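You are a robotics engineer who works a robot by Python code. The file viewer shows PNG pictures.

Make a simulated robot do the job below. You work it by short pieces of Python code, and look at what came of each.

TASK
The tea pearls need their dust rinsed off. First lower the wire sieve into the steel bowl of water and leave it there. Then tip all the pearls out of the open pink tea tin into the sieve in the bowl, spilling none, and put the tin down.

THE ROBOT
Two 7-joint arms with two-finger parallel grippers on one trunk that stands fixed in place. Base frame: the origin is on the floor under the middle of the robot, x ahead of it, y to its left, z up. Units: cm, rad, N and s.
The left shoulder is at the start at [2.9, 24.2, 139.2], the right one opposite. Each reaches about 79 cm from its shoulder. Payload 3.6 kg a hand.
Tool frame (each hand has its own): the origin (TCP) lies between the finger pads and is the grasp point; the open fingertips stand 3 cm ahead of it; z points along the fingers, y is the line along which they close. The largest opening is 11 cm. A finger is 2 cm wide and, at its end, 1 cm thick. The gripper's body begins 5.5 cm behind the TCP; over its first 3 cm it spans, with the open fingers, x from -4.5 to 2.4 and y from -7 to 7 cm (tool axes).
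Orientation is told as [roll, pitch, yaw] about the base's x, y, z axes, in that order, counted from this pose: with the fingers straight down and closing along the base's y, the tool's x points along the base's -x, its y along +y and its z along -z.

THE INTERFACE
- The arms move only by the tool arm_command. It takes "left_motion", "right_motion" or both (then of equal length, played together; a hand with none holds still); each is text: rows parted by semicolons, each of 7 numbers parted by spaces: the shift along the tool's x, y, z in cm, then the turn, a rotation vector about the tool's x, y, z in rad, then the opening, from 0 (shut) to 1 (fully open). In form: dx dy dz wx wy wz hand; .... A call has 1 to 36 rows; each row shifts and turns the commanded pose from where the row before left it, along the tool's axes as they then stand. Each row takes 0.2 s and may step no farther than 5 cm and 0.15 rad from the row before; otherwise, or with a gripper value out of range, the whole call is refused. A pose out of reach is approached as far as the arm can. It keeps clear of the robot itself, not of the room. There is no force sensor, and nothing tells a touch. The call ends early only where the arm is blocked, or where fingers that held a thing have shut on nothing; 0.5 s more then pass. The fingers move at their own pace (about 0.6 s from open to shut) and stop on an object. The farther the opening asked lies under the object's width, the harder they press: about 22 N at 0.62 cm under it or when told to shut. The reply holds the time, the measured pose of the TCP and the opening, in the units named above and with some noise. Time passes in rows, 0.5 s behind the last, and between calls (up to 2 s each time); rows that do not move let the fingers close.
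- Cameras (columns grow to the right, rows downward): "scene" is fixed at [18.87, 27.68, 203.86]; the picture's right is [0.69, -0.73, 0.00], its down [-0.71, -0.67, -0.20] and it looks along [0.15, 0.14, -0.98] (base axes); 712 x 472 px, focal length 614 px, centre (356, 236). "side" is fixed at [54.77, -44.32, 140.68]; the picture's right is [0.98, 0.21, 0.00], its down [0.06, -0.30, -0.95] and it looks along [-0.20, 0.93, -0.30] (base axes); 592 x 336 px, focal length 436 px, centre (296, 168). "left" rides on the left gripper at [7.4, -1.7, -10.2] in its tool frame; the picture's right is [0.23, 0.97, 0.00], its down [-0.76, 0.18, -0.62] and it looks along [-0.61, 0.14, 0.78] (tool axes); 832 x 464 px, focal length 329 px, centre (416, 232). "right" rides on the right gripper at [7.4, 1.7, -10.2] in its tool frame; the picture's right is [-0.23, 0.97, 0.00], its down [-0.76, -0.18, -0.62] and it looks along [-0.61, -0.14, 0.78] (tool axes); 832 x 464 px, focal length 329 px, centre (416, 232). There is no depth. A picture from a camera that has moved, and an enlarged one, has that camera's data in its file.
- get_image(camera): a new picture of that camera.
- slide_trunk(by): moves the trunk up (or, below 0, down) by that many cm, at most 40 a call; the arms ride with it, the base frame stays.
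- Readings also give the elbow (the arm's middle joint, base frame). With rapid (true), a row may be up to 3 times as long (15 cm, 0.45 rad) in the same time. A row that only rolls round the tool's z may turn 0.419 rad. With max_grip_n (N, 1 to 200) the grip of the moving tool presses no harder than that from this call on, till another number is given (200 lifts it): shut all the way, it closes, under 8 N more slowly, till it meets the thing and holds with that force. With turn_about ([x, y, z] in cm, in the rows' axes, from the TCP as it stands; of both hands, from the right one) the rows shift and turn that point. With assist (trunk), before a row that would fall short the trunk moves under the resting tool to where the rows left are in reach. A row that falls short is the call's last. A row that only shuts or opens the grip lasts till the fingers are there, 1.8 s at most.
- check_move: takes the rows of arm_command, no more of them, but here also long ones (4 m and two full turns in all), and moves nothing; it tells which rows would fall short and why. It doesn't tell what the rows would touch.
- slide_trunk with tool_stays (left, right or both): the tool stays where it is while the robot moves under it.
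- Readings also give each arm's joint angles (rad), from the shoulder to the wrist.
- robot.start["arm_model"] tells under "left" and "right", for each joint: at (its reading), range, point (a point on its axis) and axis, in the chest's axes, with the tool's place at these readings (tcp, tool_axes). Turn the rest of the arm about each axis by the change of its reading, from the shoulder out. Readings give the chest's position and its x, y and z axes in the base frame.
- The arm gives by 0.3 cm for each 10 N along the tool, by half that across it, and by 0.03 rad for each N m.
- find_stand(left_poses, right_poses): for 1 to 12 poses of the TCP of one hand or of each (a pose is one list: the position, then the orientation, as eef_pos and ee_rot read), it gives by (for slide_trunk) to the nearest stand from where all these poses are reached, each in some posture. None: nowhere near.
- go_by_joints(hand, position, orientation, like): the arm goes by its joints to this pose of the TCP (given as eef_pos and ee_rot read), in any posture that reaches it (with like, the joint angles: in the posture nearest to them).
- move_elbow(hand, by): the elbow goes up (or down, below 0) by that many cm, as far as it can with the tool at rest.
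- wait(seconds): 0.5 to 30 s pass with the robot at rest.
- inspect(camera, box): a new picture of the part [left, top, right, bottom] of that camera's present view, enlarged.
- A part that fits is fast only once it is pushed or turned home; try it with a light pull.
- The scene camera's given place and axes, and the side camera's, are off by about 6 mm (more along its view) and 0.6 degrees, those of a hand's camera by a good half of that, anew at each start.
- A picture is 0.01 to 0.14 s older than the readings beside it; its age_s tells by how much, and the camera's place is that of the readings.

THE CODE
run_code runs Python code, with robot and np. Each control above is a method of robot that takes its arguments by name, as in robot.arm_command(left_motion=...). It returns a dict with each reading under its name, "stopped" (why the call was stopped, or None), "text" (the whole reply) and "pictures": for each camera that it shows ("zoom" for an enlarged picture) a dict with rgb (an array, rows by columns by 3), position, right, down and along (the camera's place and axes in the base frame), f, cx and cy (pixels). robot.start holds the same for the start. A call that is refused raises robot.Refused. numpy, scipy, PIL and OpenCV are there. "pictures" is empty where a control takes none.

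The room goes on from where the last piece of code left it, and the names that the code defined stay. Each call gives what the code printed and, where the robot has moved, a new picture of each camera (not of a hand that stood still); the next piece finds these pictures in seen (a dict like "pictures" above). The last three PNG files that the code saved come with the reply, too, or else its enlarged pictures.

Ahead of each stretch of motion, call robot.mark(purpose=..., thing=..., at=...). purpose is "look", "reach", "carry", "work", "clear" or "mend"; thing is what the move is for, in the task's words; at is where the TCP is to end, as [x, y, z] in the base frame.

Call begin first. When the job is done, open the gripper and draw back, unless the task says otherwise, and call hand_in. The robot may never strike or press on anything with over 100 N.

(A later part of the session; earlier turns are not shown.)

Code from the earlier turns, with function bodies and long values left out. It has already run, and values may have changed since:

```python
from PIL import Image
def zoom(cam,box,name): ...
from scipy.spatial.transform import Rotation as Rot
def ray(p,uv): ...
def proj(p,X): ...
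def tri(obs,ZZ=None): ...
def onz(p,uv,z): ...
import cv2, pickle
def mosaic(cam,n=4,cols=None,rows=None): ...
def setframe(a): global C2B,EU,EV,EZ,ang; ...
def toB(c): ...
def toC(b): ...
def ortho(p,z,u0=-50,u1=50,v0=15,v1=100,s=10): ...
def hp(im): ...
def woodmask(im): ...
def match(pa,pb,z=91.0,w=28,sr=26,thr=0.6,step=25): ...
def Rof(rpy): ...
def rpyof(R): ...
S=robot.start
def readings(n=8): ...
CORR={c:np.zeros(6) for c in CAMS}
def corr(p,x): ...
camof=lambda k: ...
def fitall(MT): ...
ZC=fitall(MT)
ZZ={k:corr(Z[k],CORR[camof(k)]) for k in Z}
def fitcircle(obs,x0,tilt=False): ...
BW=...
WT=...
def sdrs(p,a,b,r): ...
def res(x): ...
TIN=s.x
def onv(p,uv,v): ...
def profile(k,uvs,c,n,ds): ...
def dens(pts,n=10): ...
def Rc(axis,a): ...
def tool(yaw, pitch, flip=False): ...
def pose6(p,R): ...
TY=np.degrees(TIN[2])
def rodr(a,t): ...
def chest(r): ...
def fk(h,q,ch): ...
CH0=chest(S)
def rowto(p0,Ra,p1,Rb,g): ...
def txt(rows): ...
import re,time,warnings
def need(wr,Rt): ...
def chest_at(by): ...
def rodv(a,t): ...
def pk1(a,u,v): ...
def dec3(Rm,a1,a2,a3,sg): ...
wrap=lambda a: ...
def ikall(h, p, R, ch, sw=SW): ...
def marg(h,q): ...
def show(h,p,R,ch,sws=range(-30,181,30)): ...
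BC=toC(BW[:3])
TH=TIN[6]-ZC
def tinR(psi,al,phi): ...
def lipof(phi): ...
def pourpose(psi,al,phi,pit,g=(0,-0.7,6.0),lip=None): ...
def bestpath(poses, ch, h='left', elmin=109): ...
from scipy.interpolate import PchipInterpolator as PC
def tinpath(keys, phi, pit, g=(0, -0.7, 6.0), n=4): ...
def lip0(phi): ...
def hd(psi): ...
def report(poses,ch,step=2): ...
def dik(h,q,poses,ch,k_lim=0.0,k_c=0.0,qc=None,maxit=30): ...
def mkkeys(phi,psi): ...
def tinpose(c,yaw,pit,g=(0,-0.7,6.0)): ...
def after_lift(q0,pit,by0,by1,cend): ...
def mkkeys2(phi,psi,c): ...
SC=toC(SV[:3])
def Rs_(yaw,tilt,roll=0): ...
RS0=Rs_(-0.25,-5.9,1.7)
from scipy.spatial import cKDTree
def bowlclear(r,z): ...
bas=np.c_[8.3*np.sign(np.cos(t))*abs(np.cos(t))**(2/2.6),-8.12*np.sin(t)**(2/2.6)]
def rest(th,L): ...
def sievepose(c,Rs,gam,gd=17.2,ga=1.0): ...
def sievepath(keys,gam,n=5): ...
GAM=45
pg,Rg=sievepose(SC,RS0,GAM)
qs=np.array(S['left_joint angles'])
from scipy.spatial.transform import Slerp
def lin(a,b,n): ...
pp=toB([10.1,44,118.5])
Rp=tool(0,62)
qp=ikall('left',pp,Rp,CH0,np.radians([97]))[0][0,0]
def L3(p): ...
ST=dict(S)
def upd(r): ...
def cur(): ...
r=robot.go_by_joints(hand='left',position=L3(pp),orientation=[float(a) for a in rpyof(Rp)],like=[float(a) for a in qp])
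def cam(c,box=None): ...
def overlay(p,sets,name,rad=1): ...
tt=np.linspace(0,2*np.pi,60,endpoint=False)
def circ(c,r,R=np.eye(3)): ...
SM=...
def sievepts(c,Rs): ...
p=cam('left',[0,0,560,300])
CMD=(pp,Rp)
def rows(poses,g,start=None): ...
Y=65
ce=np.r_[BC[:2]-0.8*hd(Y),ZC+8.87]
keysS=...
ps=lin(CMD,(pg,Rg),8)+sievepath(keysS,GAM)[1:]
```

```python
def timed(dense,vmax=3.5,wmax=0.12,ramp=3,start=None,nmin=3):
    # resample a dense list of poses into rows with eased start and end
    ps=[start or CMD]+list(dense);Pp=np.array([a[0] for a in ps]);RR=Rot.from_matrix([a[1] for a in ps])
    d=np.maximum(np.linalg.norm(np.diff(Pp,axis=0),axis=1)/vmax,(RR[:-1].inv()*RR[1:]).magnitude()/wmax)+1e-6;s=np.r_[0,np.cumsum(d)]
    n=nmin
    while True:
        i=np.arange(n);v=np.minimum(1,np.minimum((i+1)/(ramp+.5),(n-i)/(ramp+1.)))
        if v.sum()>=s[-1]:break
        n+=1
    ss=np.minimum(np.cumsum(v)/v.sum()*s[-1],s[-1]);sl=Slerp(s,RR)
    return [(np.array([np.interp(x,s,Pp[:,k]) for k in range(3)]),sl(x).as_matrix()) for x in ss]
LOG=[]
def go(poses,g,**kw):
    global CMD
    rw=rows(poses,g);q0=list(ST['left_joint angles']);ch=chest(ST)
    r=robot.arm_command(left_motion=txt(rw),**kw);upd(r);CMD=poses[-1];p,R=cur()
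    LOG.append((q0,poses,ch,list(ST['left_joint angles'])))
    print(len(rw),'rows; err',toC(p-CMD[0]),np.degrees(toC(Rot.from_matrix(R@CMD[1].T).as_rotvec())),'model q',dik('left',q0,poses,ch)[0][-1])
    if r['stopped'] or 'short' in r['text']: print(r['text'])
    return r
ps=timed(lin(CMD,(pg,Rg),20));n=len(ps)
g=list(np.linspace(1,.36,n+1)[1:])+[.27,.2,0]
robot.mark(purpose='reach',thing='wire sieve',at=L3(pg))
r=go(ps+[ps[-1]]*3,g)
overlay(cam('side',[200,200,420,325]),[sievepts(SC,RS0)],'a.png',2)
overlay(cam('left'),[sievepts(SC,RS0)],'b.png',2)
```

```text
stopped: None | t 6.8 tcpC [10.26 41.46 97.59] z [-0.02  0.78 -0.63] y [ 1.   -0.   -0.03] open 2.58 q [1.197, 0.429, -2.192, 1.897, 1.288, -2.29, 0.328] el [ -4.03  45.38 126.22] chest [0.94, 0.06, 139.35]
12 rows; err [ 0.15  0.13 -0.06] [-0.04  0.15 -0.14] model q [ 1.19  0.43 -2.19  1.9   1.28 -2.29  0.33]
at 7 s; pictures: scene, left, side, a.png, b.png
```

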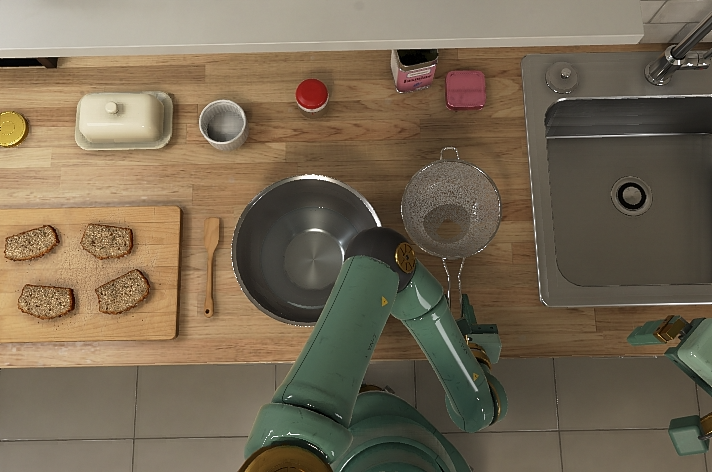

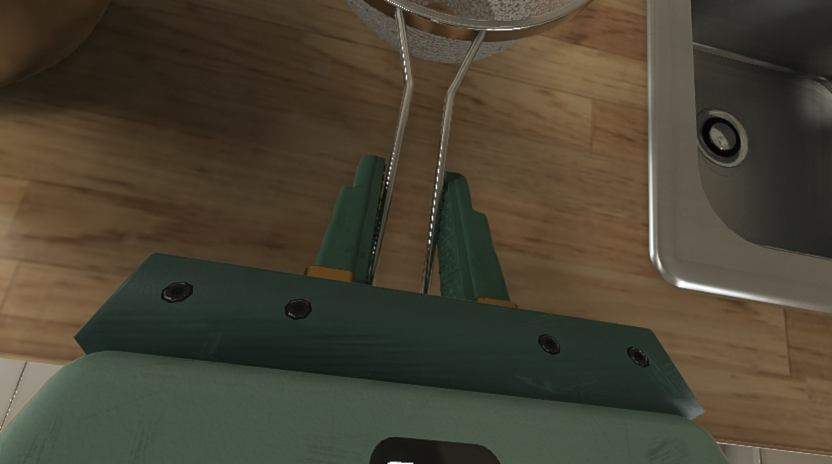

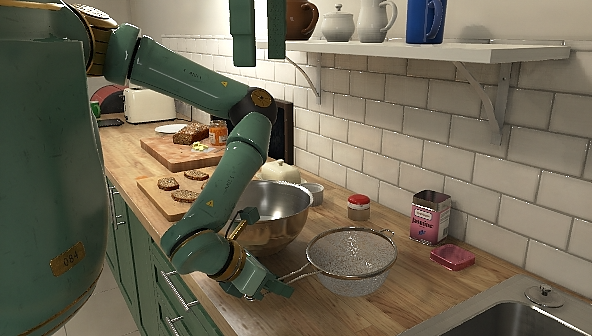

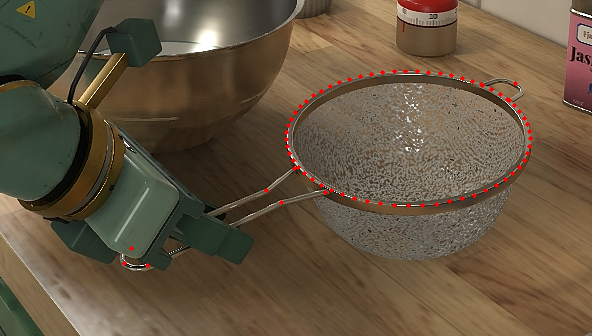

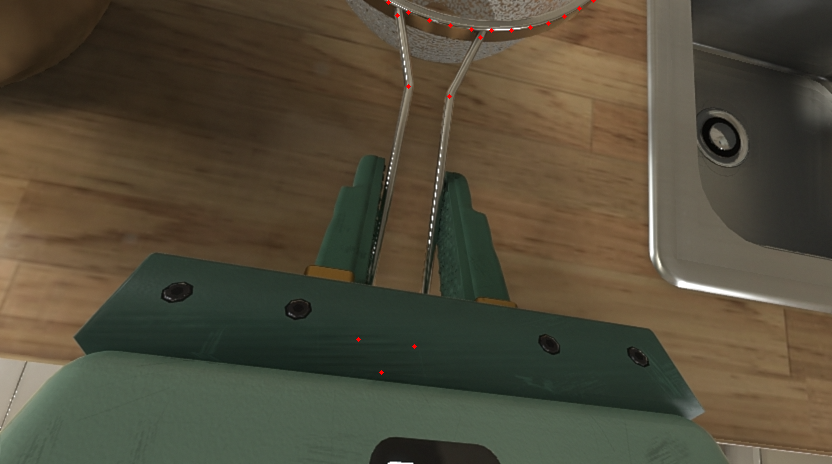

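```python
dense=sievepath(keysS,GAM,n=20)
robot.mark(purpose='carry',thing='wire sieve',at=L3(dense[-1][0]))
r=go(timed(dense[1:21],vmax=2.5,ramp=2),0)
K=keysS[1]
overlay(cam('side',[200,150,440,320]),[sievepts(K[:3],Rs_(*K[3:]))],'a.png',1)
overlay(cam('scene',[330,100,560,330]),[sievepts(K[:3],Rs_(*K[3:]))],'b.png',1)
```

```text
stopped: None | t 9.0 tcpC [ 11.83  43.43 110.4 ] z [-0.07  0.66 -0.75] y [ 1.    0.08 -0.02] open 2.58 q [1.515, 0.59, -2.011, 2.154, 1.672, -2.304, 0.232] el [ -6.35  49.1  135.35] chest [0.97, 0.1, 139.34]
8 rows; err [ 0.09  0.03 -0.03] [-0.29  0.09 -0.13] model q [ 1.51  0.59 -2.01  2.15  1.66 -2.31  0.23]
at 9 s; pictures: scene, left, side, a.png, b.png
```

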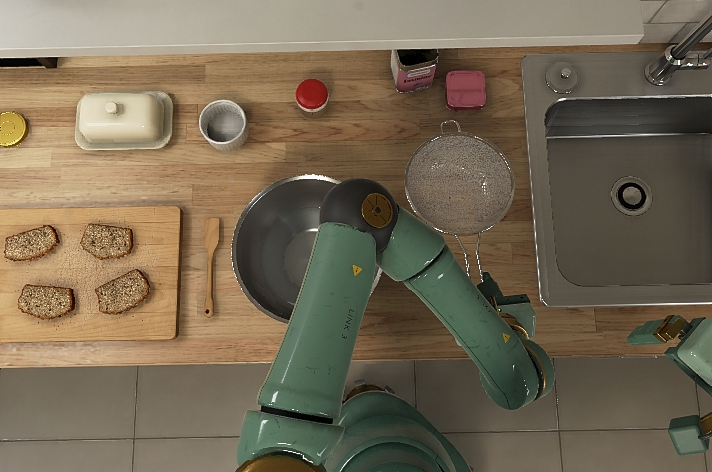

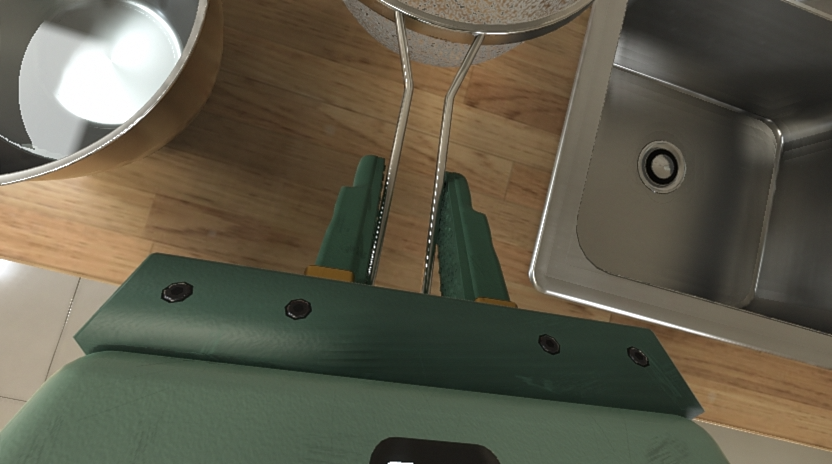

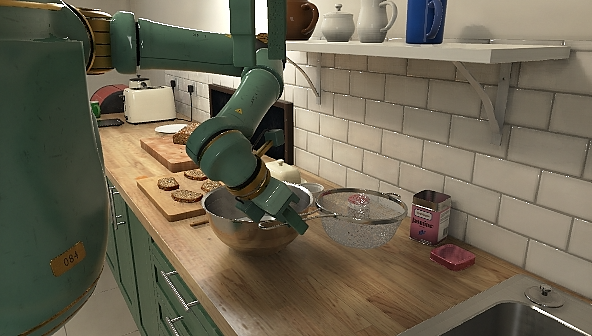

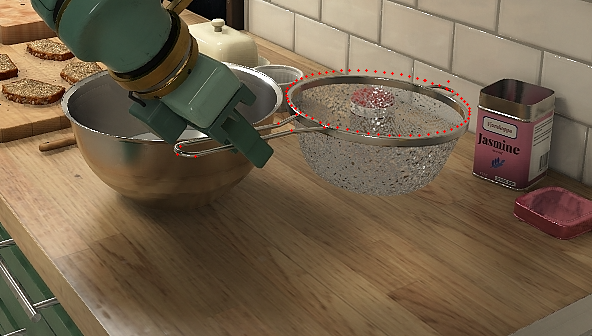

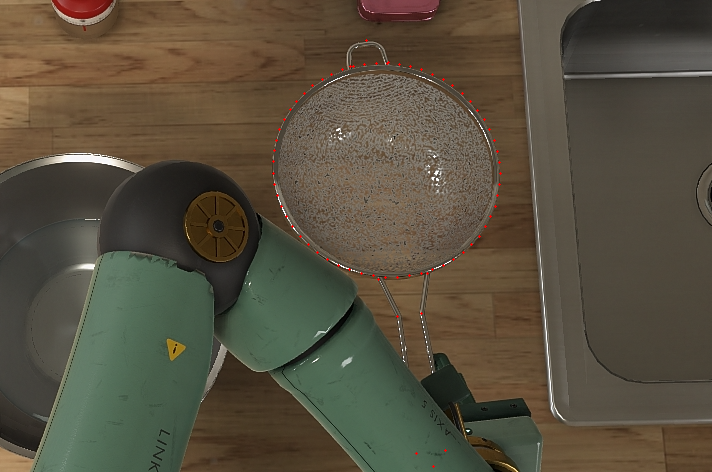

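```python
GAM=44
aa=np.linspace(0,2*np.pi,36,endpoint=False)
BAS3=np.array([[r_*np.cos(a),r_*np.sin(a),z_] for r_,z_ in np.r_[bas[:100:6],[[9,-1.2],[9,0]]] for a in aa]);BAS3=np.r_[BAS3,SM[:1]*1.02]
def sclear(k):
    X=toB(k[:3])+BAS3@Rs_(*k[3:6]).T;return bowlclear(np.linalg.norm(X[:,:2]-BW[:2],axis=1),X[:,2]-ZC)
k0=np.array(keysS[1]);k0[2]-=.3;k0[4]+=1
keys2=[k0,[*(SC[:2]*.75+ce[:2]*.25+[0,2]),115,Y*.35,12,0],[*(ce[:2]-hd(Y)*1.5),113,Y-3,18,0],[*(ce[:2]-hd(Y)*.2),ce[2]+1.2,Y,20,0]]
f=PC(np.arange(4),np.array(keys2,float));cl=[abs(sclear(k)).min() for k in f(np.linspace(0,3,25))];print(np.array(cl))
ps=timed(sievepath(keys2,GAM,n=20)[1:],vmax=2.2,wmax=.09,ramp=3)
c=robot.check_move(left_motion=txt(rows(ps,0)))['text'];print(c)
if 'every row' in c and min(cl[:16])>2:
    r=go(ps,0);K=keys2[-1]
    overlay(cam('side',[190,150,400,280]),[sievepts(K[:3],Rs_(*K[3:]))],'a.png',1)
    overlay(cam('scene',[210,160,440,340]),[sievepts(K[:3],Rs_(*K[3:])),circ(BW[:3],13)],'b.png',1)
    overlay(cam('left',[250,0,650,240]),[sievepts(K[:3],Rs_(*K[3:])),circ(BW[:3],13)],'c.png',2)
```

```text
[6.9  7.12 7.22 7.15 7.   6.77 6.43 5.97 5.39 4.51 3.5  2.86 2.78 3.33 4.22 4.94 5.1  4.81 4.3  3.65 3.01 2.5  2.3  1.94 1.12]
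every row is in reach
stopped: None | t 13.7 tcpC [  1.14  44.25 107.37] z [-0.4   0.19 -0.9 ] y [0.42 0.91 0.  ] open 2.58 q [1.581, 0.883, -2.073, 2.094, 1.937, -1.934, 0.684] el [-15.51  50.64 137.62] chest [1.0, 0.05, 139.25]
21 rows; err [ 0.01 -0.02 -0.17] [ 0.12 -0.11  0.11] model q [ 1.58  0.88 -2.07  2.09  1.94 -1.94  0.68]
at 14 s; pictures: scene, left, side, a.png, b.png, c.png
```

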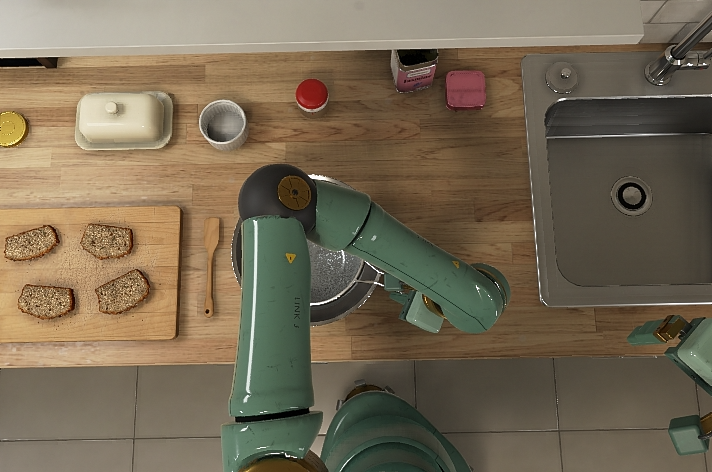

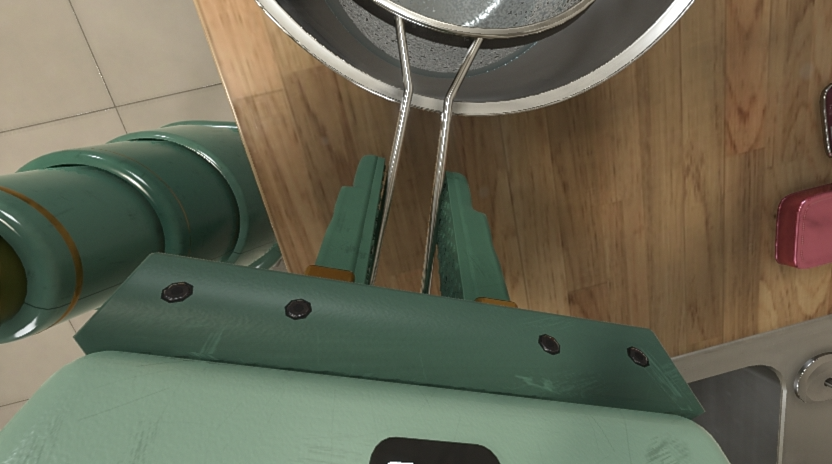

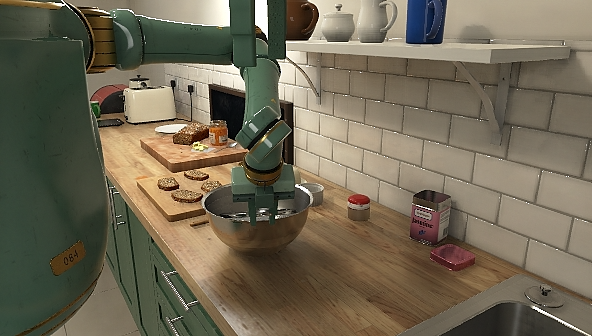

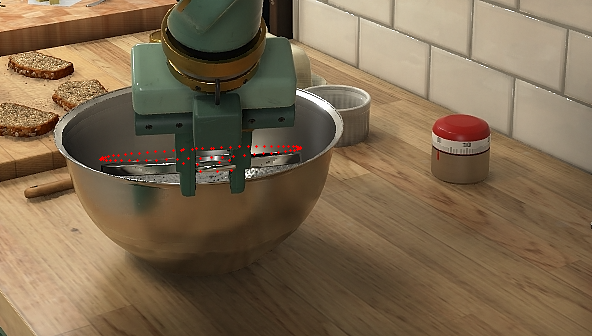

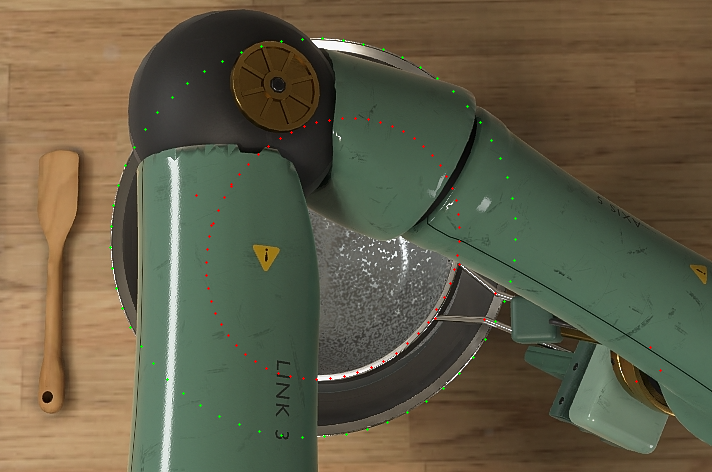

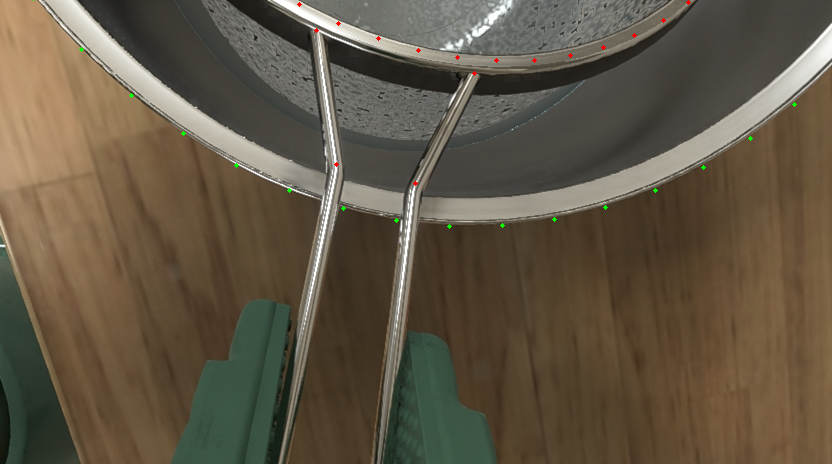

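```python
GAM=42.5
pe=sievepose(ce,Rs_(Y,20,0),GAM);print(toC(pe[0]))
ps=timed(lin(CMD,pe,10),vmax=.5,wmax=.02,ramp=1)
r=go(ps,0)
overlay(cam('left',[250,0,650,240]),[sievepts(ce,Rs_(Y,20,0)),circ(BW[:3],13)],'a.png',2)
robot.mark(purpose='clear',thing='wire sieve',at=L3(pe[0]))
r=go([CMD]*2,[.28,.45])
overlay(cam('side',[190,150,340,260]),[sievepts(ce,Rs_(Y,20,0)),circ(BW[:3],13)],'b.png',1)
overlay(cam('left',[250,0,650,240]),[sievepts(ce,Rs_(Y,20,0)),circ(BW[:3],13)],'c.png',2)
```

```text
[  0.97  44.34 106.33]
stopped: None | t 14.8 tcpC [  1.    44.32 106.29] z [-0.43  0.2  -0.88] y [ 0.42  0.91 -0.  ] open 2.58 q [1.555, 0.85, -2.093, 2.058, 1.93, -1.939, 0.693] el [-14.42  50.45 136.85] chest [1.0, 0.03, 139.25]
4 rows; err [ 0.03 -0.02 -0.04] [ 0.18  0.62 -0.05] model q [ 1.55  0.86 -2.09  2.06  1.92 -1.93  0.69]
stopped: None | t 15.9 tcpC [  0.98  44.47 106.12] z [-0.42  0.19 -0.89] y [ 0.42  0.91 -0.  ] open 4.97 q [1.553, 0.857, -2.089, 2.063, 1.92, -1.934, 0.689] el [-14.61  50.57 136.9 ] chest [0.99, 0.04, 139.25]
2 rows; err [ 0.    0.13 -0.21] [0.   0.13 0.1 ] model q [ 1.55  0.86 -2.09  2.06  1.92 -1.93  0.69]
at 16 s; pictures: scene, left, side, a.png, b.png, c.png
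```

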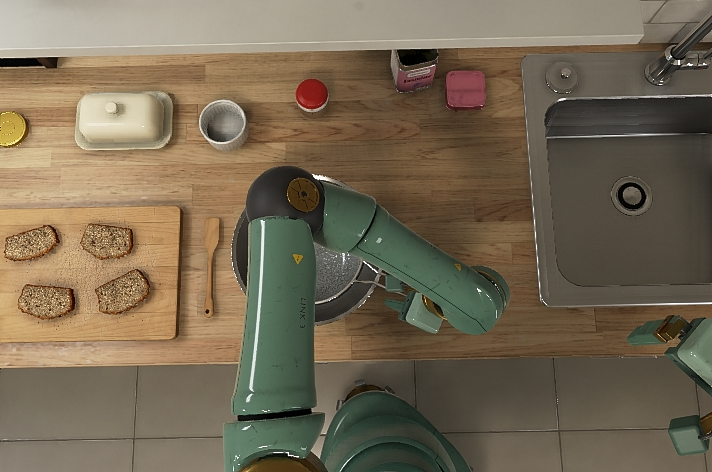

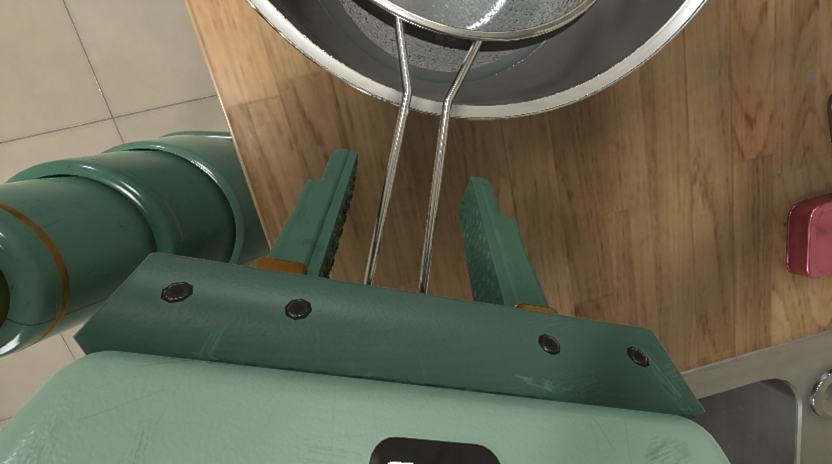

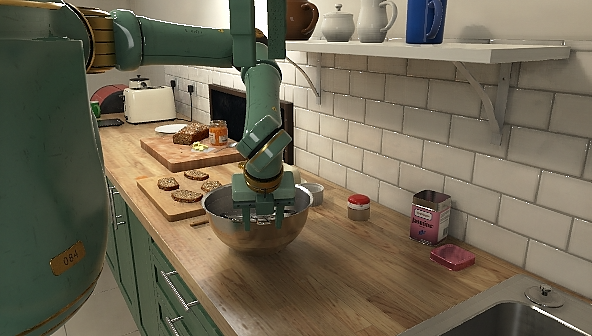

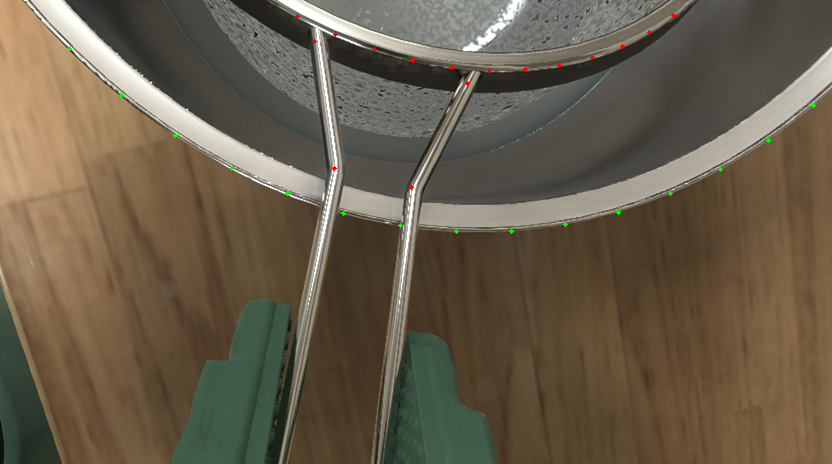

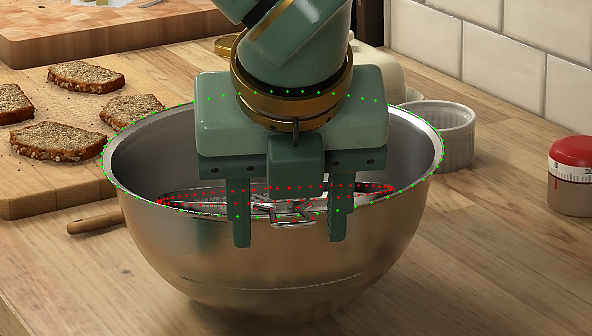

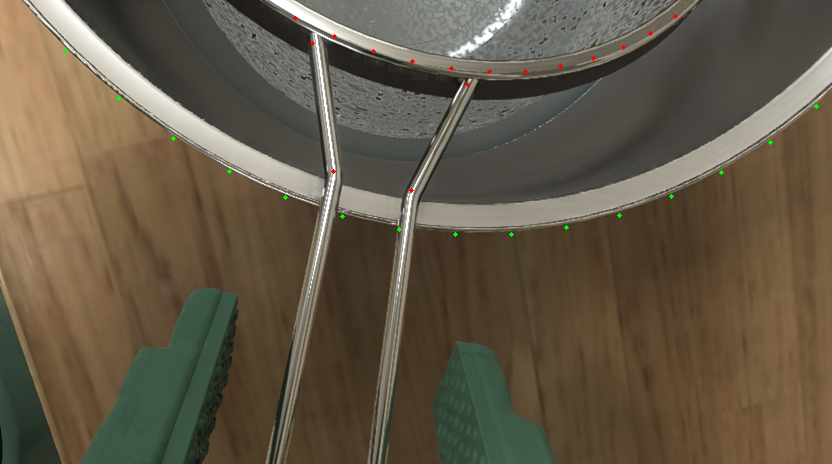

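```python
RT0=Rc([0,0,1],TY);T0=toB([TIN[0],TIN[1],ZC])
for uv in [(180,135),(215,135),(235,130),(254,129),(268,140),(280,158),(147,143)]:
    o,d=ray(ZZ['c2'],uv);o=toC(RT0.T@(o-T0));d=toC(RT0.T@d);print((o+d*(3.15-o[1])/d[1]),end=' ')
print()
def spl(keys,n=8):
    K=np.array(keys,float);f=PC(np.arange(len(K)),K);return [(toB(k[:3]),tool(k[3],k[4])) for k in f(np.linspace(0,len(K)-1,(len(K)-1)*n+1))]
def slide_sim(q,pose,b0,b1):
    for b in np.linspace(b0,b1,9)[1:]:
        ps_=(pose[0]+[0,0,b-b0],pose[1]);Q,e=dik('left',q,[ps_],chest_at(b));q=Q[-1]
    return q,ps_
def plan_tin(pit,by0,G,verbose=True):
    gp=tinpose([TIN[0],TIN[1],ZC],TY,pit,G);c=toC(CMD[0]);pre=toC(gp[0])+np.r_[-10*hd(TY),4-by0]
    A=spl([[*c,65,62.5],[*(c+[1.8,-.5,7]),63,60],[*((c[:2]+pre[:2])/2+[1,0]),max(pre[2],116),35,42],[*pre,TY,pit]])
    Q,e=dik('left',ST['left_joint angles'],A[1:],CH0);
    if verbose:print('A',e,marg('left',Q).min(),Q[-1])
    q,ps_=slide_sim(Q[-1],A[-1],0,by0)
    Q,e=dik('left',q,lin(ps_,gp,10),chest_at(by0));qg=Q[-1]
    if verbose:print('grasp',e,marg('left',Q).min(),qg,toC(fk('left',qg,chest_at(by0))[2][[3,4,5]]).ravel())
    return A,gp,qg
for pit_,by0 in ((25,-15),(25,-13),(30,-13),(20,-15)):
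    print(pit_,by0);plan_tin(pit_,by0,(0,-1.0,6.0))
```

```text
[-0.45  3.15  1.86] [0.93 3.15 1.4 ] [1.69 3.15 1.54] [2.44 3.15 1.38] [3.09 3.15 0.31] [ 3.73  3.15 -1.33] [-1.7   3.15  1.65] 
25 -15
A 0.0002652963299611802 0.3901843531354534 [ 1.54  0.87 -2.    1.34  0.83 -1.47 -0.78]
grasp 4.777284722910284e-06 0.5514967030786688 [ 1.49  0.76 -2.01  0.84  0.73 -1.01 -0.98] [ -9.55  51.83 118.28  -5.19  59.59 114.52   7.42  71.12 104.96]
25 -13
A 0.0002652963299611802 0.3901843531354534 [ 1.5   0.84 -2.01  1.3   0.81 -1.44 -0.75]
grasp 1.2463664906939836e-05 0.5328098013672506 [ 1.43  0.69 -2.03  0.71  0.73 -0.93 -0.99] [ -8.06  50.89 118.7   -4.19  58.9  114.92   7.42  71.12 104.96]
30 -13
A 0.0002652963299611802 0.3901843531354534 [ 1.51  0.86 -1.96  1.29  0.88 -1.4  -0.85]
grasp 1.3872092852602533e-05 0.5939576562835438 [ 1.43  0.7  -1.97  0.7   0.84 -0.91 -1.15] [ -8.28  51.01 119.05  -4.47  59.18 115.56   7.31  71.88 106.43]
20 -15
A 0.0002652963299611802 0.3901843531354534 [ 1.53  0.85 -2.04  1.34  0.76 -1.51 -0.68]
grasp 4.683630241853427e-06 0.49320640692627027 [ 1.49  0.74 -2.07  0.84  0.64 -1.05 -0.84] [ -9.09  51.69 117.88  -4.77  59.33 113.81   7.51  70.5  103.43]
at 16 s; pictures: none, as the robot has not moved
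```

```python
def boxpts(lo,hi,st=1.0):
    ax=[np.linspace(a,b,max(2,int(np.ceil((b-a)/st))+1)) for a,b in zip(lo,hi)];G_=np.stack(np.meshgrid(*ax,indexing='ij'),-1).reshape(-1,3)
    return G_[((G_==np.array(lo))|(G_==np.array(hi))).any(1)]
GP=np.r_[boxpts([-4.5,-7,-12],[2.4,7,-5.5]),boxpts([-1.2,3.6,-5.5],[1.2,5.2,3]),boxpts([-1.2,-5.2,-5.5],[1.2,-3.6,3]),boxpts([6,-3.7,-14],[10.2,0.3,-9.3]),boxpts([-7,-2,-15],[-4,2,-10])]
GP=np.r_[GP,np.array([[4.2*np.cos(a),4.2*np.sin(a),z_] for a in aa for z_ in range(-22,-11,2)])]
rsq=np.array([[np.sign(np.cos(a))*2.35+1.4*np.cos(a),np.sign(np.sin(a))*2.35+1.4*np.sin(a)] for a in np.linspace(0.001,2*np.pi+.001,32,endpoint=False)]+[[x,s_*3.75] for x in(-1.2,0,1.2) for s_ in(1,-1)]+[[s_*3.75,x] for x in(-1.2,0,1.2) for s_ in(1,-1)])
TPTS=toB(np.array([[x,y,z_] for x,y in rsq for z_ in np.linspace(0,TH,16)]))
RSE=Rs_(Y,20,0)
a2=np.linspace(0,2*np.pi,160,endpoint=False)
ENV=np.r_[np.array([[BW[0]+r_*np.cos(a),BW[1]+r_*np.sin(a),ZC+z_] for a in a2 for r_,z_ in [(13,12.6),(12.2,12.6),(12.1,11.6),(12,10.5),(11.8,9.5),(11.55,8.5)]]),
  toB(ce)+np.c_[9*np.cos(a2),9*np.sin(a2),0*a2]@RSE.T,toB(ce)+toB(np.array([[s_*np.interp(y,[9,12,23],[1.9,.9,1.2]),-y,0] for s_ in(1,-1) for y in np.arange(9,24,.4)]))@RSE.T]
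EK=cKDTree(ENV)
def tin_in_tool(pit,G): return (TPTS-toB(G))@tool(0,pit)
def clear(poses,pts): return np.array([EK.query(p+pts@R.T)[0].min() for p,R in poses])
def pourkeys(phi,psi,c,dpsi=0,amax=132):
    l0=toC(toB(c)+tinR(TY+phi,0,phi)@lipof(phi));p0=TY+phi;C=ce[:2]+0.5*hd(Y);h=hd(psi)
    return [[p0,0,*l0],[p0+(psi-p0)*.5,18,*(l0[:2]*.42+C*.58),(l0[2]+114)/2+.5],[p0+(psi-p0)*.88,52,*(C-3.5*h),113.8],[psi,76,*(C-2.3*h),107.8],[psi+dpsi*.4,95,*(C-2*h),104.2],[psi+dpsi*.7,113,*(C-1.5*h),102.2],[psi+dpsi,amax,*(C-.5*h),102.2]]
t0=time.time();G=(0,-1.0,6.0);RES=[]
for pit_ in (18,25):
    A,gp,qg=plan_tin(pit_,-13,G,False);cend=np.array([5,78,ZC+4]);pe_=tinpose(cend,TY,pit_,G)
    q=dik('left',qg,lin(gp,pe_,6),chest_at(-13))[0][-1]
    for by1 in (0,6,12):
        q1,_=slide_sim(q,pe_,-13,by1);c1=cend+[0,0,by1+13];ch=chest_at(by1)
        for phi in (-45,-55):
            for psi in (-125,-140,-155):
                for dpsi in (-15,0,15):
                    ps=tinpath(pourkeys(phi,psi,c1,dpsi),phi,pit_,G,n=8);Q,e=dik('left',q1,ps,ch,maxit=15)
                    if e<.003: RES.append((round(marg('left',Q).min(),2),pit_,by1,phi,psi,dpsi,round(abs(np.diff(Q,axis=0)).max(),2),round(abs(Q[:,5]).min(),2),round(clear(ps[16::2],GP).min(),1),round(clear(ps[16::2],tin_in_tool(pit_,G)).min(),1)))
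print(time.time()-t0)
for x in sorted(RES,reverse=True)[:40]:print(*x)
```

```text
13.275944948196411
0.33 25 6 -45 -125 -15 0.2 0.23 0.2 1.3
0.29 25 12 -45 -125 -15 0.2 0.27 0.2 1.3
0.29 25 12 -45 -140 0 0.21 0.0 0.2 1.3
0.29 25 12 -45 -140 -15 0.21 0.0 0.2 1.3
0.27 25 12 -45 -140 15 0.21 0.0 0.2 1.3
0.27 25 6 -45 -140 -15 0.22 0.0 0.2 1.3
0.26 25 12 -45 -125 0 0.2 0.27 0.2 1.3
0.25 25 6 -45 -140 0 0.22 0.0 0.2 1.3
0.24 18 0 -45 -155 -15 0.23 0.01 0.5 1.3
0.22 18 6 -45 -125 0 0.21 0.06 0.5 1.3
0.22 18 6 -45 -125 -15 0.21 0.06 0.6 1.3
0.21 18 6 -45 -140 15 0.22 0.04 0.6 1.3
0.21 18 6 -45 -140 0 0.22 0.04 0.6 1.3
0.21 18 6 -45 -140 -15 0.22 0.01 0.5 1.3
0.21 18 0 -55 -125 -15 0.2 0.15 0.2 1.3
0.2 18 6 -55 -125 0 0.2 0.24 0.2 1.3
0.2 18 6 -55 -125 -15 0.2 0.24 0.2 1.3
0.2 18 0 -45 -140 -15 0.22 0.01 0.5 1.3
0.2 18 0 -45 -155 0 0.23 0.02 0.5 1.3
0.18 18 0 -55 -140 15 0.21 0.0 0.2 1.3
0.17 18 0 -55 -125 0 0.2 0.15 0.2 1.3
0.16 18 12 -45 -125 15 0.2 0.11 0.5 1.3
0.16 18 12 -45 -125 0 0.2 0.11 0.5 1.3
0.16 18 12 -45 -125 -15 0.2 0.11 0.6 1.3
0.15 25 0 -45 -125 -15 0.22 0.17 0.2 1.3
0.15 18 0 -45 -155 15 0.23 0.01 0.5 1.3
0.14 18 0 -45 -140 0 0.22 0.03 0.6 1.3
0.13 18 0 -45 -125 -15 0.21 0.01 0.6 1.3
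0.12 18 0 -45 -125 0 0.21 0.01 0.5 1.3
0.12 18 0 -45 -140 15 0.22 0.03 0.6 1.3
0.08 25 6 -45 -125 0 0.2 0.23 0.2 1.3
0.08 25 6 -45 -140 15 0.22 0.0 0.2 1.3
0.08 25 6 -55 -125 -15 0.19 0.4 0.1 1.3
0.08 18 0 -55 -140 0 0.21 0.0 0.2 1.3
0.05 25 6 -45 -155 15 0.25 0.02 0.2 1.3
0.04 25 12 -55 -125 0 0.19 0.49 0.2 1.3
0.03 25 12 -55 -125 -15 0.19 0.49 0.1 1.3
0.03 25 6 -55 -125 0 0.19 0.4 0.2 1.3
0.03 18 0 -55 -140 -15 0.21 0.0 0.2 1.3
0.02 25 12 -45 -125 15 0.33 0.27 0.3 1.3
at 16 s; pictures: none, as the robot has not moved
```

```python
C0=ce[:2]+0.5*hd(Y)
def minlip(psi,al,phi,pit,G,off,cl=1.5):
    pts=np.r_[GP[::2],tin_in_tool(pit,G)[::2]];p,R=pourpose(psi,al,phi,pit,G,toB(np.r_[C0+off*hd(psi),0]));X=p+pts@R.T
    z=118.
    while z>100:
        d=EK.query(X+[0,0,z],distance_upper_bound=8)[0].min()
        if d<cl+.05:break
        z-=max(min(d,8)-cl,.1)
    return round(z,1)
ALS=[60,76,90,105,120,132];OFF=[-3,-2.3,-2,-1.7,-1.2,-.5]
for pit_,G in ((10,(0,-.5,6.0)),(18,(0,-.8,5.5)),(25,(0,-1,5.0))):
    for phi in (0,-20,-30,-45):
        print(pit_,phi,[float(minlip(-135,a,phi,pit_,G,o)) for a,o in zip(ALS,OFF)])
t0=time.time();RES=[]
for pit_,G in ((15,(0,-.7,5.5)),):
    A,gp,qg=plan_tin(pit_,-14,G,True);cend=np.array([5,78,ZC+4]);pe_=tinpose(cend,TY,pit_,G)
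    q=dik('left',qg,lin(gp,pe_,6),chest_at(-14))[0][-1]
    for by1 in (0,7,14):
        q1,_=slide_sim(q,pe_,-14,by1);c1=cend+[0,0,by1+14];ch=chest_at(by1)
        for phi in (-40,-25,0,25,40):
            for yaw in list(range(-160,-50,20))+list(range(40,161,20)):
                for dpsi in (-25,0,25):
                    ps=tinpath(pourkeys(phi,yaw+phi,c1,dpsi,128),phi,pit_,G,n=7);Q,e=dik('left',q1,ps,ch,maxit=12)
                    if e<.003: RES.append((round(marg('left',Q).min(),2),pit_,by1,phi,yaw+phi,dpsi,round(abs(np.diff(Q,axis=0)).max(),2),round(abs(Q[:,5]).min(),2),Q[-1]))
print(time.time()-t0)
for x in sorted(RES,key=lambda x:-x[0])[:30]:print(*x)
```

```text
10 0 [110.8, 107.9, 105.2, 102.3, 99.9, 101.2]
10 -20 [110.5, 107.6, 104.9, 102.0, 99.5, 99.9]
10 -30 [110.7, 107.8, 105.1, 102.2, 99.6, 100.4]
10 -45 [110.8, 107.9, 105.2, 102.3, 99.9, 101.5]
18 0 [110.8, 107.9, 105.2, 102.3, 99.9, 102.4]
18 -20 [110.5, 107.6, 104.9, 102.0, 99.5, 101.3]
18 -30 [110.7, 107.8, 105.1, 102.2, 99.6, 101.8]
18 -45 [110.8, 107.9, 105.2, 102.3, 100.1, 102.7]
25 0 [110.8, 107.9, 105.2, 102.3, 100.3, 103.3]
25 -20 [110.5, 107.6, 104.9, 102.0, 99.8, 102.4]
25 -30 [110.7, 107.8, 105.1, 102.2, 99.7, 102.8]
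25 -45 [110.8, 107.9, 105.2, 102.3, 100.6, 103.5]
A 0.0002653540239580092 0.3902198969778672 [ 1.49  0.8  -2.09  1.28  0.69 -1.53 -0.57]
grasp 1.3685171399199176e-05 0.4252946540509468 [ 1.41  0.65 -2.14  0.7   0.56 -1.02 -0.72] [ -7.1   50.68 116.79  -3.36  58.53 112.58   7.54  70.3  101.35]
21.4128839969635
0.46 15 14 25 105 0 0.19 0.77 [ 0.38  1.44 -1.69  1.84 -0.92 -0.95  2.43]
0.46 15 14 25 105 25 0.19 1.04 [ 0.41  1.34 -1.67  1.95 -0.28 -1.35  2.37]
0.46 15 14 25 125 -25 0.21 0.78 [ 0.4   1.45 -1.71  1.8  -1.07 -0.89  2.5 ]
0.46 15 14 25 125 0 0.21 1.09 [ 0.43  1.37 -1.71  1.93 -0.39 -1.27  2.37]
0.46 15 14 25 125 25 0.21 1.28 [ 0.47  1.24 -1.65  1.96  0.17 -1.7   2.51]
0.46 15 14 40 100 0 0.16 1.18 [ 0.51  1.34 -1.9   1.84 -0.68 -1.32  2.35]
0.46 15 14 40 100 25 0.16 1.41 [ 0.49  1.22 -1.78  1.92 -0.08 -1.71  2.39]
0.46 15 14 40 120 -25 0.18 1.2 [ 0.55  1.36 -1.94  1.8  -0.81 -1.25  2.39]
0.46 15 14 40 120 0 0.18 1.49 [ 0.52  1.25 -1.85  1.91 -0.19 -1.63  2.37]
0.46 15 14 40 140 -25 0.21 1.53 [ 0.59  1.27 -1.95  1.89 -0.3  -1.56  2.38]
0.45 15 14 25 85 25 0.16 0.72 [ 0.4   1.42 -1.71  1.87 -0.77 -1.03  2.39]
0.45 15 14 40 140 0 0.21 1.54 [ 0.59  1.14 -1.82  1.9   0.31 -1.97  2.55]
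0.44 15 14 40 120 25 0.18 1.54 [ 0.52  1.11 -1.71  1.89  0.4  -2.04  2.56]
0.44 15 14 40 160 -25 0.23 1.54 [ 0.67  1.16 -1.95  1.91  0.21 -1.9   2.54]
0.42 15 14 25 145 -25 0.23 1.12 [ 0.48  1.39 -1.78  1.91 -0.52 -1.19  2.38]
0.42 15 14 25 145 0 0.23 1.34 [ 0.52  1.27 -1.74  1.96  0.07 -1.62  2.49]
0.41 15 14 40 100 -25 0.16 0.9 [ 0.57  1.4  -1.97  1.66 -1.36 -1.06  2.6 ]
0.4 15 14 25 165 -25 0.25 1.39 [ 0.57  1.29 -1.82  1.96 -0.04 -1.54  2.47]
0.38 15 14 0 120 25 0.25 0.45 [ 0.01  1.41 -1.21  1.87 -0.59 -0.9   2.59]
0.36 15 14 40 80 0 0.13 0.88 [ 0.58  1.39 -1.99  1.71 -1.21 -1.1   2.52]
0.36 15 14 40 80 25 0.13 1.12 [ 0.52  1.32 -1.91  1.87 -0.55 -1.4   2.35]
0.35 15 7 40 120 25 0.19 1.56 [ 0.73  1.27 -1.82  2.16  0.53 -2.17  2.58]
0.35 15 14 0 120 0 0.28 0.02 [-0.8   0.96  0.1   1.72 -0.94  0.17  1.66]
0.34 15 7 25 125 -25 0.22 0.71 [ 0.83  1.67 -2.02  2.04 -1.06 -0.76  2.38]
0.34 15 14 0 100 25 0.3 0.01 [-0.82  0.99  0.05  1.76 -0.57  0.01  1.45]
0.34 15 14 0 140 -25 0.39 0.13 [-0.74  0.82  0.22  1.68 -1.31  0.45  1.73]
0.34 15 14 0 140 0 0.27 0.5 [ 0.1   1.43 -1.32  1.84 -0.72 -0.83  2.65]
0.34 15 14 0 140 25 0.27 0.68 [ 0.26  1.35 -1.43  1.93 -0.13 -1.27  2.66]
0.34 15 14 25 185 -25 0.27 1.54 [ 0.6   1.19 -1.75  1.94  0.42 -1.86  2.66]
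0.33 15 7 40 120 0 0.19 1.55 [ 0.73  1.44 -1.97  2.17 -0.15 -1.65  2.28]
at 16 s; pictures: none, as the robot has not moved
```

```python
PIT=15;G=(0,-.7,5.8);BY0=-14
def tp2(keys,n=8):
    # keys: yaw, phi, alpha, lip u,v,z ; the lip is the corner on phi's side
    K=np.array(keys,float);f=PC(np.arange(len(K)),K);out=[];lp=lipof(45*np.sign(K[:,1].mean()))
    for k in f(np.linspace(0,len(K)-1,(len(K)-1)*n+1)):
        Rt=tinR(k[0]+k[1],k[2],k[1]);out.append((toB(k[3:6])+Rt@(toB(G)-lp),Rt@tool(0,PIT)))
    return out
def pk2(phi,phi2,psi,dpsi,c,y0=TY,amax=136):
    l0=toC(toB(c)+Rc([0,0,1],y0)@lipof(45*np.sign(phi)));h=hd(psi);yw=psi-phi
    K=[[y0,phi,0,*l0],[y0+(yw-y0)*.5,phi,20,*(l0[:2]*.42+C0*.58),(l0[2]+114)/2+1.5],[y0+(yw-y0)*.88,phi,52,*(C0-3.5*h),113.8],[yw,phi,76,*(C0-2.3*h),108]]
    for t_,al,off,z in ((.33,95,-2,104.3),(.66,115,-1.5,102.2),(1,amax,-.5,103)):
        ph=phi+(phi2-phi)*t_;K.append([psi+dpsi*t_-ph,ph,al,*(C0+off*hd(psi+dpsi*t_)),z])
    return K
A,gp,qg=plan_tin(PIT,BY0,G,True);cend=np.array([6,78,ZC+4]);pe_=tinpose(cend,TY,PIT,G)
q=dik('left',qg,lin(gp,pe_,6),chest_at(BY0))[0][-1]
TT=tin_in_tool(PIT,G)
def detail(by1,*a):
    q1,_=slide_sim(q,pe_,BY0,by1);ch=chest_at(by1);ps=tp2(pk2(*a,cend+[0,0,by1-BY0]));Q,e=dik('left',q1,ps,ch)
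    print(by1,a,e,marg('left',Q).min(),'travel',abs(np.diff(Q,axis=0)).sum(0))
    for i in range(0,len(Q),4):
        pts=fk('left',Q[i],ch)[2];print(' ',Q[i],'tcp',toC(ps[i][0]).round(0),'wr',toC(pts[5]).round(0),'el',toC(pts[3]).round(0),clear([ps[i]],GP).round(1),clear([ps[i]],TT).round(1))
detail(10,45,40,130,10)
detail(6,45,40,135,10)
detail(4,-45,-45,-125,-15)
```

```text
A 0.0002653540239580092 0.3902198969778672 [ 1.5   0.81 -2.09  1.28  0.69 -1.53 -0.57]
grasp 1.2017599467665105e-05 0.4275904701486595 [ 1.42  0.66 -2.14  0.71  0.56 -1.03 -0.72] [ -7.29  50.78 117.04  -3.49  58.61 112.83   7.54  70.3  101.65]
10 (45, 40, 130, 10) 0.0002912697211203215 0.27234179734859065 travel [0.84 0.45 0.4  0.76 2.42 1.91 3.29]
  [ 1.47  0.79 -2.1   1.29  0.71 -1.55 -0.56] tcp [  6.  77. 125.] wr [  9.  59. 130.] el [-13.  49. 145.] [20.8] [22.1]
  [ 1.37  0.83 -1.93  1.51  1.15 -2.14 -0.09] tcp [  2.  69. 123.] wr [ 10.  53. 129.] el [-15.  49. 144.] [16.5] [15.2]
  [ 1.31  0.85 -1.85  1.6   1.56 -2.44  0.45] tcp [ -1.  64. 120.] wr [ 10.  51. 129.] el [-16.  49. 143.] [13.] [10.]
  [ 1.28  0.91 -1.85  1.69  1.71 -2.39  0.87] tcp [ -3.  59. 117.] wr [  8.  49. 129.] el [-17.  49. 142.] [9.] [5.8]
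  [ 1.21  1.   -1.82  1.79  1.59 -2.21  1.13] tcp [ -5.  57. 114.] wr [  5.  48. 128.] el [-20.  48. 142.] [6.] [3.2]
  [ 1.15  1.07 -1.81  1.85  1.39 -2.05  1.27] tcp [ -7.  57. 113.] wr [  2.  47. 127.] el [-23.  48. 142.] [4.3] [2.1]
  [ 1.1   1.12 -1.82  1.91  1.2  -1.95  1.43] tcp [ -8.  57. 112.] wr [ -0.  46. 125.] el [-25.  47. 141.] [3.2] [1.6]
  [ 1.04  1.16 -1.83  1.95  1.02 -1.86  1.59] tcp [ -8.  57. 111.] wr [ -3.  44. 124.] el [-26.  47. 141.] [2.7] [1.5]
  [ 0.98  1.2  -1.85  1.99  0.83 -1.81  1.75] tcp [ -9.  56. 110.] wr [ -5.  43. 123.] el [-27.  46. 141.] [2.6] [1.5]
  [ 0.91  1.22 -1.88  2.01  0.65 -1.8   1.96] tcp [-10.  55. 109.] wr [ -7.  41. 121.] el [-28.  46. 140.] [2.5] [1.9]
  [ 0.83  1.23 -1.89  2.03  0.48 -1.85  2.2 ] tcp [-12.  55. 109.] wr [-10.  39. 119.] el [-29.  45. 140.] [2.9] [3.1]
  [ 0.74  1.24 -1.9   2.05  0.36 -1.97  2.46] tcp [-13.  53. 110.] wr [-12.  36. 118.] el [-30.  44. 139.] [1.2] [5.2]
  [ 0.62  1.23 -1.88  2.05  0.29 -2.15  2.73] tcp [-14.  52. 110.] wr [-14.  34. 117.] el [-31.  43. 138.] [0.2] [5.7]
6 (45, 40, 135, 10) 0.0002988012837231145 0.1940289785687752 travel [0.76 0.51 0.46 0.88 2.52 2.   3.36]
  [ 1.48  0.8  -2.1   1.31  0.7  -1.57 -0.55] tcp [  6.  77. 121.] wr [  9.  59. 126.] el [-13.  50. 141.] [17.3] [19.5]
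  [ 1.39  0.84 -1.91  1.52  1.19 -2.19 -0.07] tcp [  2.  69. 120.] wr [ 11.  54. 126.] el [-15.  49. 140.] [13.7] [12.8]
  [ 1.36  0.86 -1.85  1.61  1.67 -2.53  0.52] tcp [ -1.  64. 118.] wr [ 11.  52. 127.] el [-15.  49. 140.] [11.] [8.2]
  [ 1.39  0.93 -1.88  1.71  1.86 -2.48  0.95] tcp [ -4.  60. 116.] wr [  9.  51. 128.] el [-17.  49. 140.] [8.2] [5.]
  [ 1.35  1.04 -1.86  1.83  1.76 -2.32  1.21] tcp [ -6.  58. 114.] wr [  5.  50. 128.] el [-21.  49. 140.] [6.1] [3.2]
  [ 1.29  1.12 -1.84  1.91  1.56 -2.16  1.35] tcp [ -7.  58. 113.] wr [  2.  49. 127.] el [-23.  48. 140.] [4.4] [2.2]
  [ 1.24  1.17 -1.85  1.97  1.37 -2.06  1.51] tcp [ -8.  58. 112.] wr [ -0.  47. 125.] el [-25.  48. 140.] [3.3] [1.6]
  [ 1.18  1.21 -1.87  2.03  1.19 -1.98  1.65] tcp [ -9.  57. 111.] wr [ -2.  46. 124.] el [-27.  47. 139.] [2.7] [1.5]
  [ 1.13  1.25 -1.89  2.08  1.   -1.93  1.8 ] tcp [-10.  57. 110.] wr [ -4.  44. 123.] el [-28.  47. 139.] [2.6] [1.5]
  [ 1.06  1.28 -1.92  2.12  0.82 -1.92  2.01] tcp [-11.  56. 109.] wr [ -7.  42. 121.] el [-29.  46. 139.] [2.7] [1.9]
  [ 0.98  1.29 -1.95  2.15  0.66 -1.98  2.25] tcp [-12.  55. 109.] wr [ -9.  39. 119.] el [-30.  45. 138.] [2.9] [3.1]
  [ 0.9   1.3  -1.96  2.18  0.55 -2.11  2.51] tcp [-13.  54. 110.] wr [-11.  37. 118.] el [-31.  45. 137.] [1.2] [5.2]
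  [ 0.78  1.29 -1.95  2.19  0.5  -2.32  2.81] tcp [-14.  52. 110.] wr [-12.  34. 117.] el [-31.  44. 136.] [0.2] [5.6]
4 (-45, -45, -125, -15) 0.00029813884635355054 0.20904837762574813 travel [1.36 2.05 0.98 1.11 1.63 3.74 2.09]
  [ 1.48  0.81 -2.09  1.32  0.7  -1.57 -0.55] tcp [  6.  77. 119.] wr [  9.  59. 124.] el [-14.  50. 139.] [15.6] [18.4]
  [ 1.66  1.35 -2.3   1.96  0.24 -1.31 -0.81] tcp [ -3.  69. 118.] wr [ -7.  51. 125.] el [-30.  46. 142.] [11.5] [10.]
  [ 1.67  1.86 -2.26  2.13 -0.04 -0.66 -1.53] tcp [-11.  63. 117.] wr [-20.  48. 126.] el [-41.  36. 141.] [10.] [6.4]
  [ 1.31  2.09 -2.01  2.08 -0.21 -0.1  -2.03] tcp [-20.  58. 116.] wr [-30.  47. 127.] el [-45.  30. 146.] [10.2] [5.7]
  [ 1.17  2.14 -1.97  2.04 -0.42  0.03 -2.23] tcp [-24.  56. 114.] wr [-34.  46. 128.] el [-45.  29. 148.] [6.3] [3.2]
  [ 0.97  2.05 -1.88  2.08 -0.42 -0.21 -2.27] tcp [-23.  56. 113.] wr [-31.  46. 127.] el [-43.  32. 149.] [4.6] [2.2]
  [ 0.79  1.96 -1.78  2.14 -0.31 -0.48 -2.37] tcp [-22.  56. 112.] wr [-28.  45. 125.] el [-41.  35. 149.] [3.6] [1.6]
  [ 0.72  1.89 -1.76  2.17 -0.2  -0.72 -2.47] tcp [-21.  56. 111.] wr [-26.  43. 124.] el [-40.  37. 148.] [3.1] [1.4]
  [ 0.7   1.81 -1.77  2.2  -0.13 -0.96 -2.55] tcp [-20.  56. 110.] wr [-24.  42. 122.] el [-40.  38. 146.] [3.] [1.5]
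  [ 0.69  1.72 -1.8   2.22 -0.08 -1.22 -2.6 ] tcp [-19.  55. 109.] wr [-22.  40. 121.] el [-39.  40. 144.] [3.3] [2.]
  [ 0.68  1.63 -1.83  2.24 -0.04 -1.5  -2.62] tcp [-18.  54. 109.] wr [-20.  38. 119.] el [-37.  41. 142.] [4.] [3.3]
  [ 0.66  1.54 -1.86  2.25  0.01 -1.78 -2.64] tcp [-17.  53. 110.] wr [-19.  36. 117.] el [-36.  42. 140.] [2.6] [5.5]
  [ 0.62  1.45 -1.87  2.25  0.06 -2.07 -2.64] tcp [-15.  52. 110.] wr [-17.  34. 116.] el [-35.  43. 137.] [1.1] [5.1]
at 16 s; pictures: none, as the robot has not moved
```

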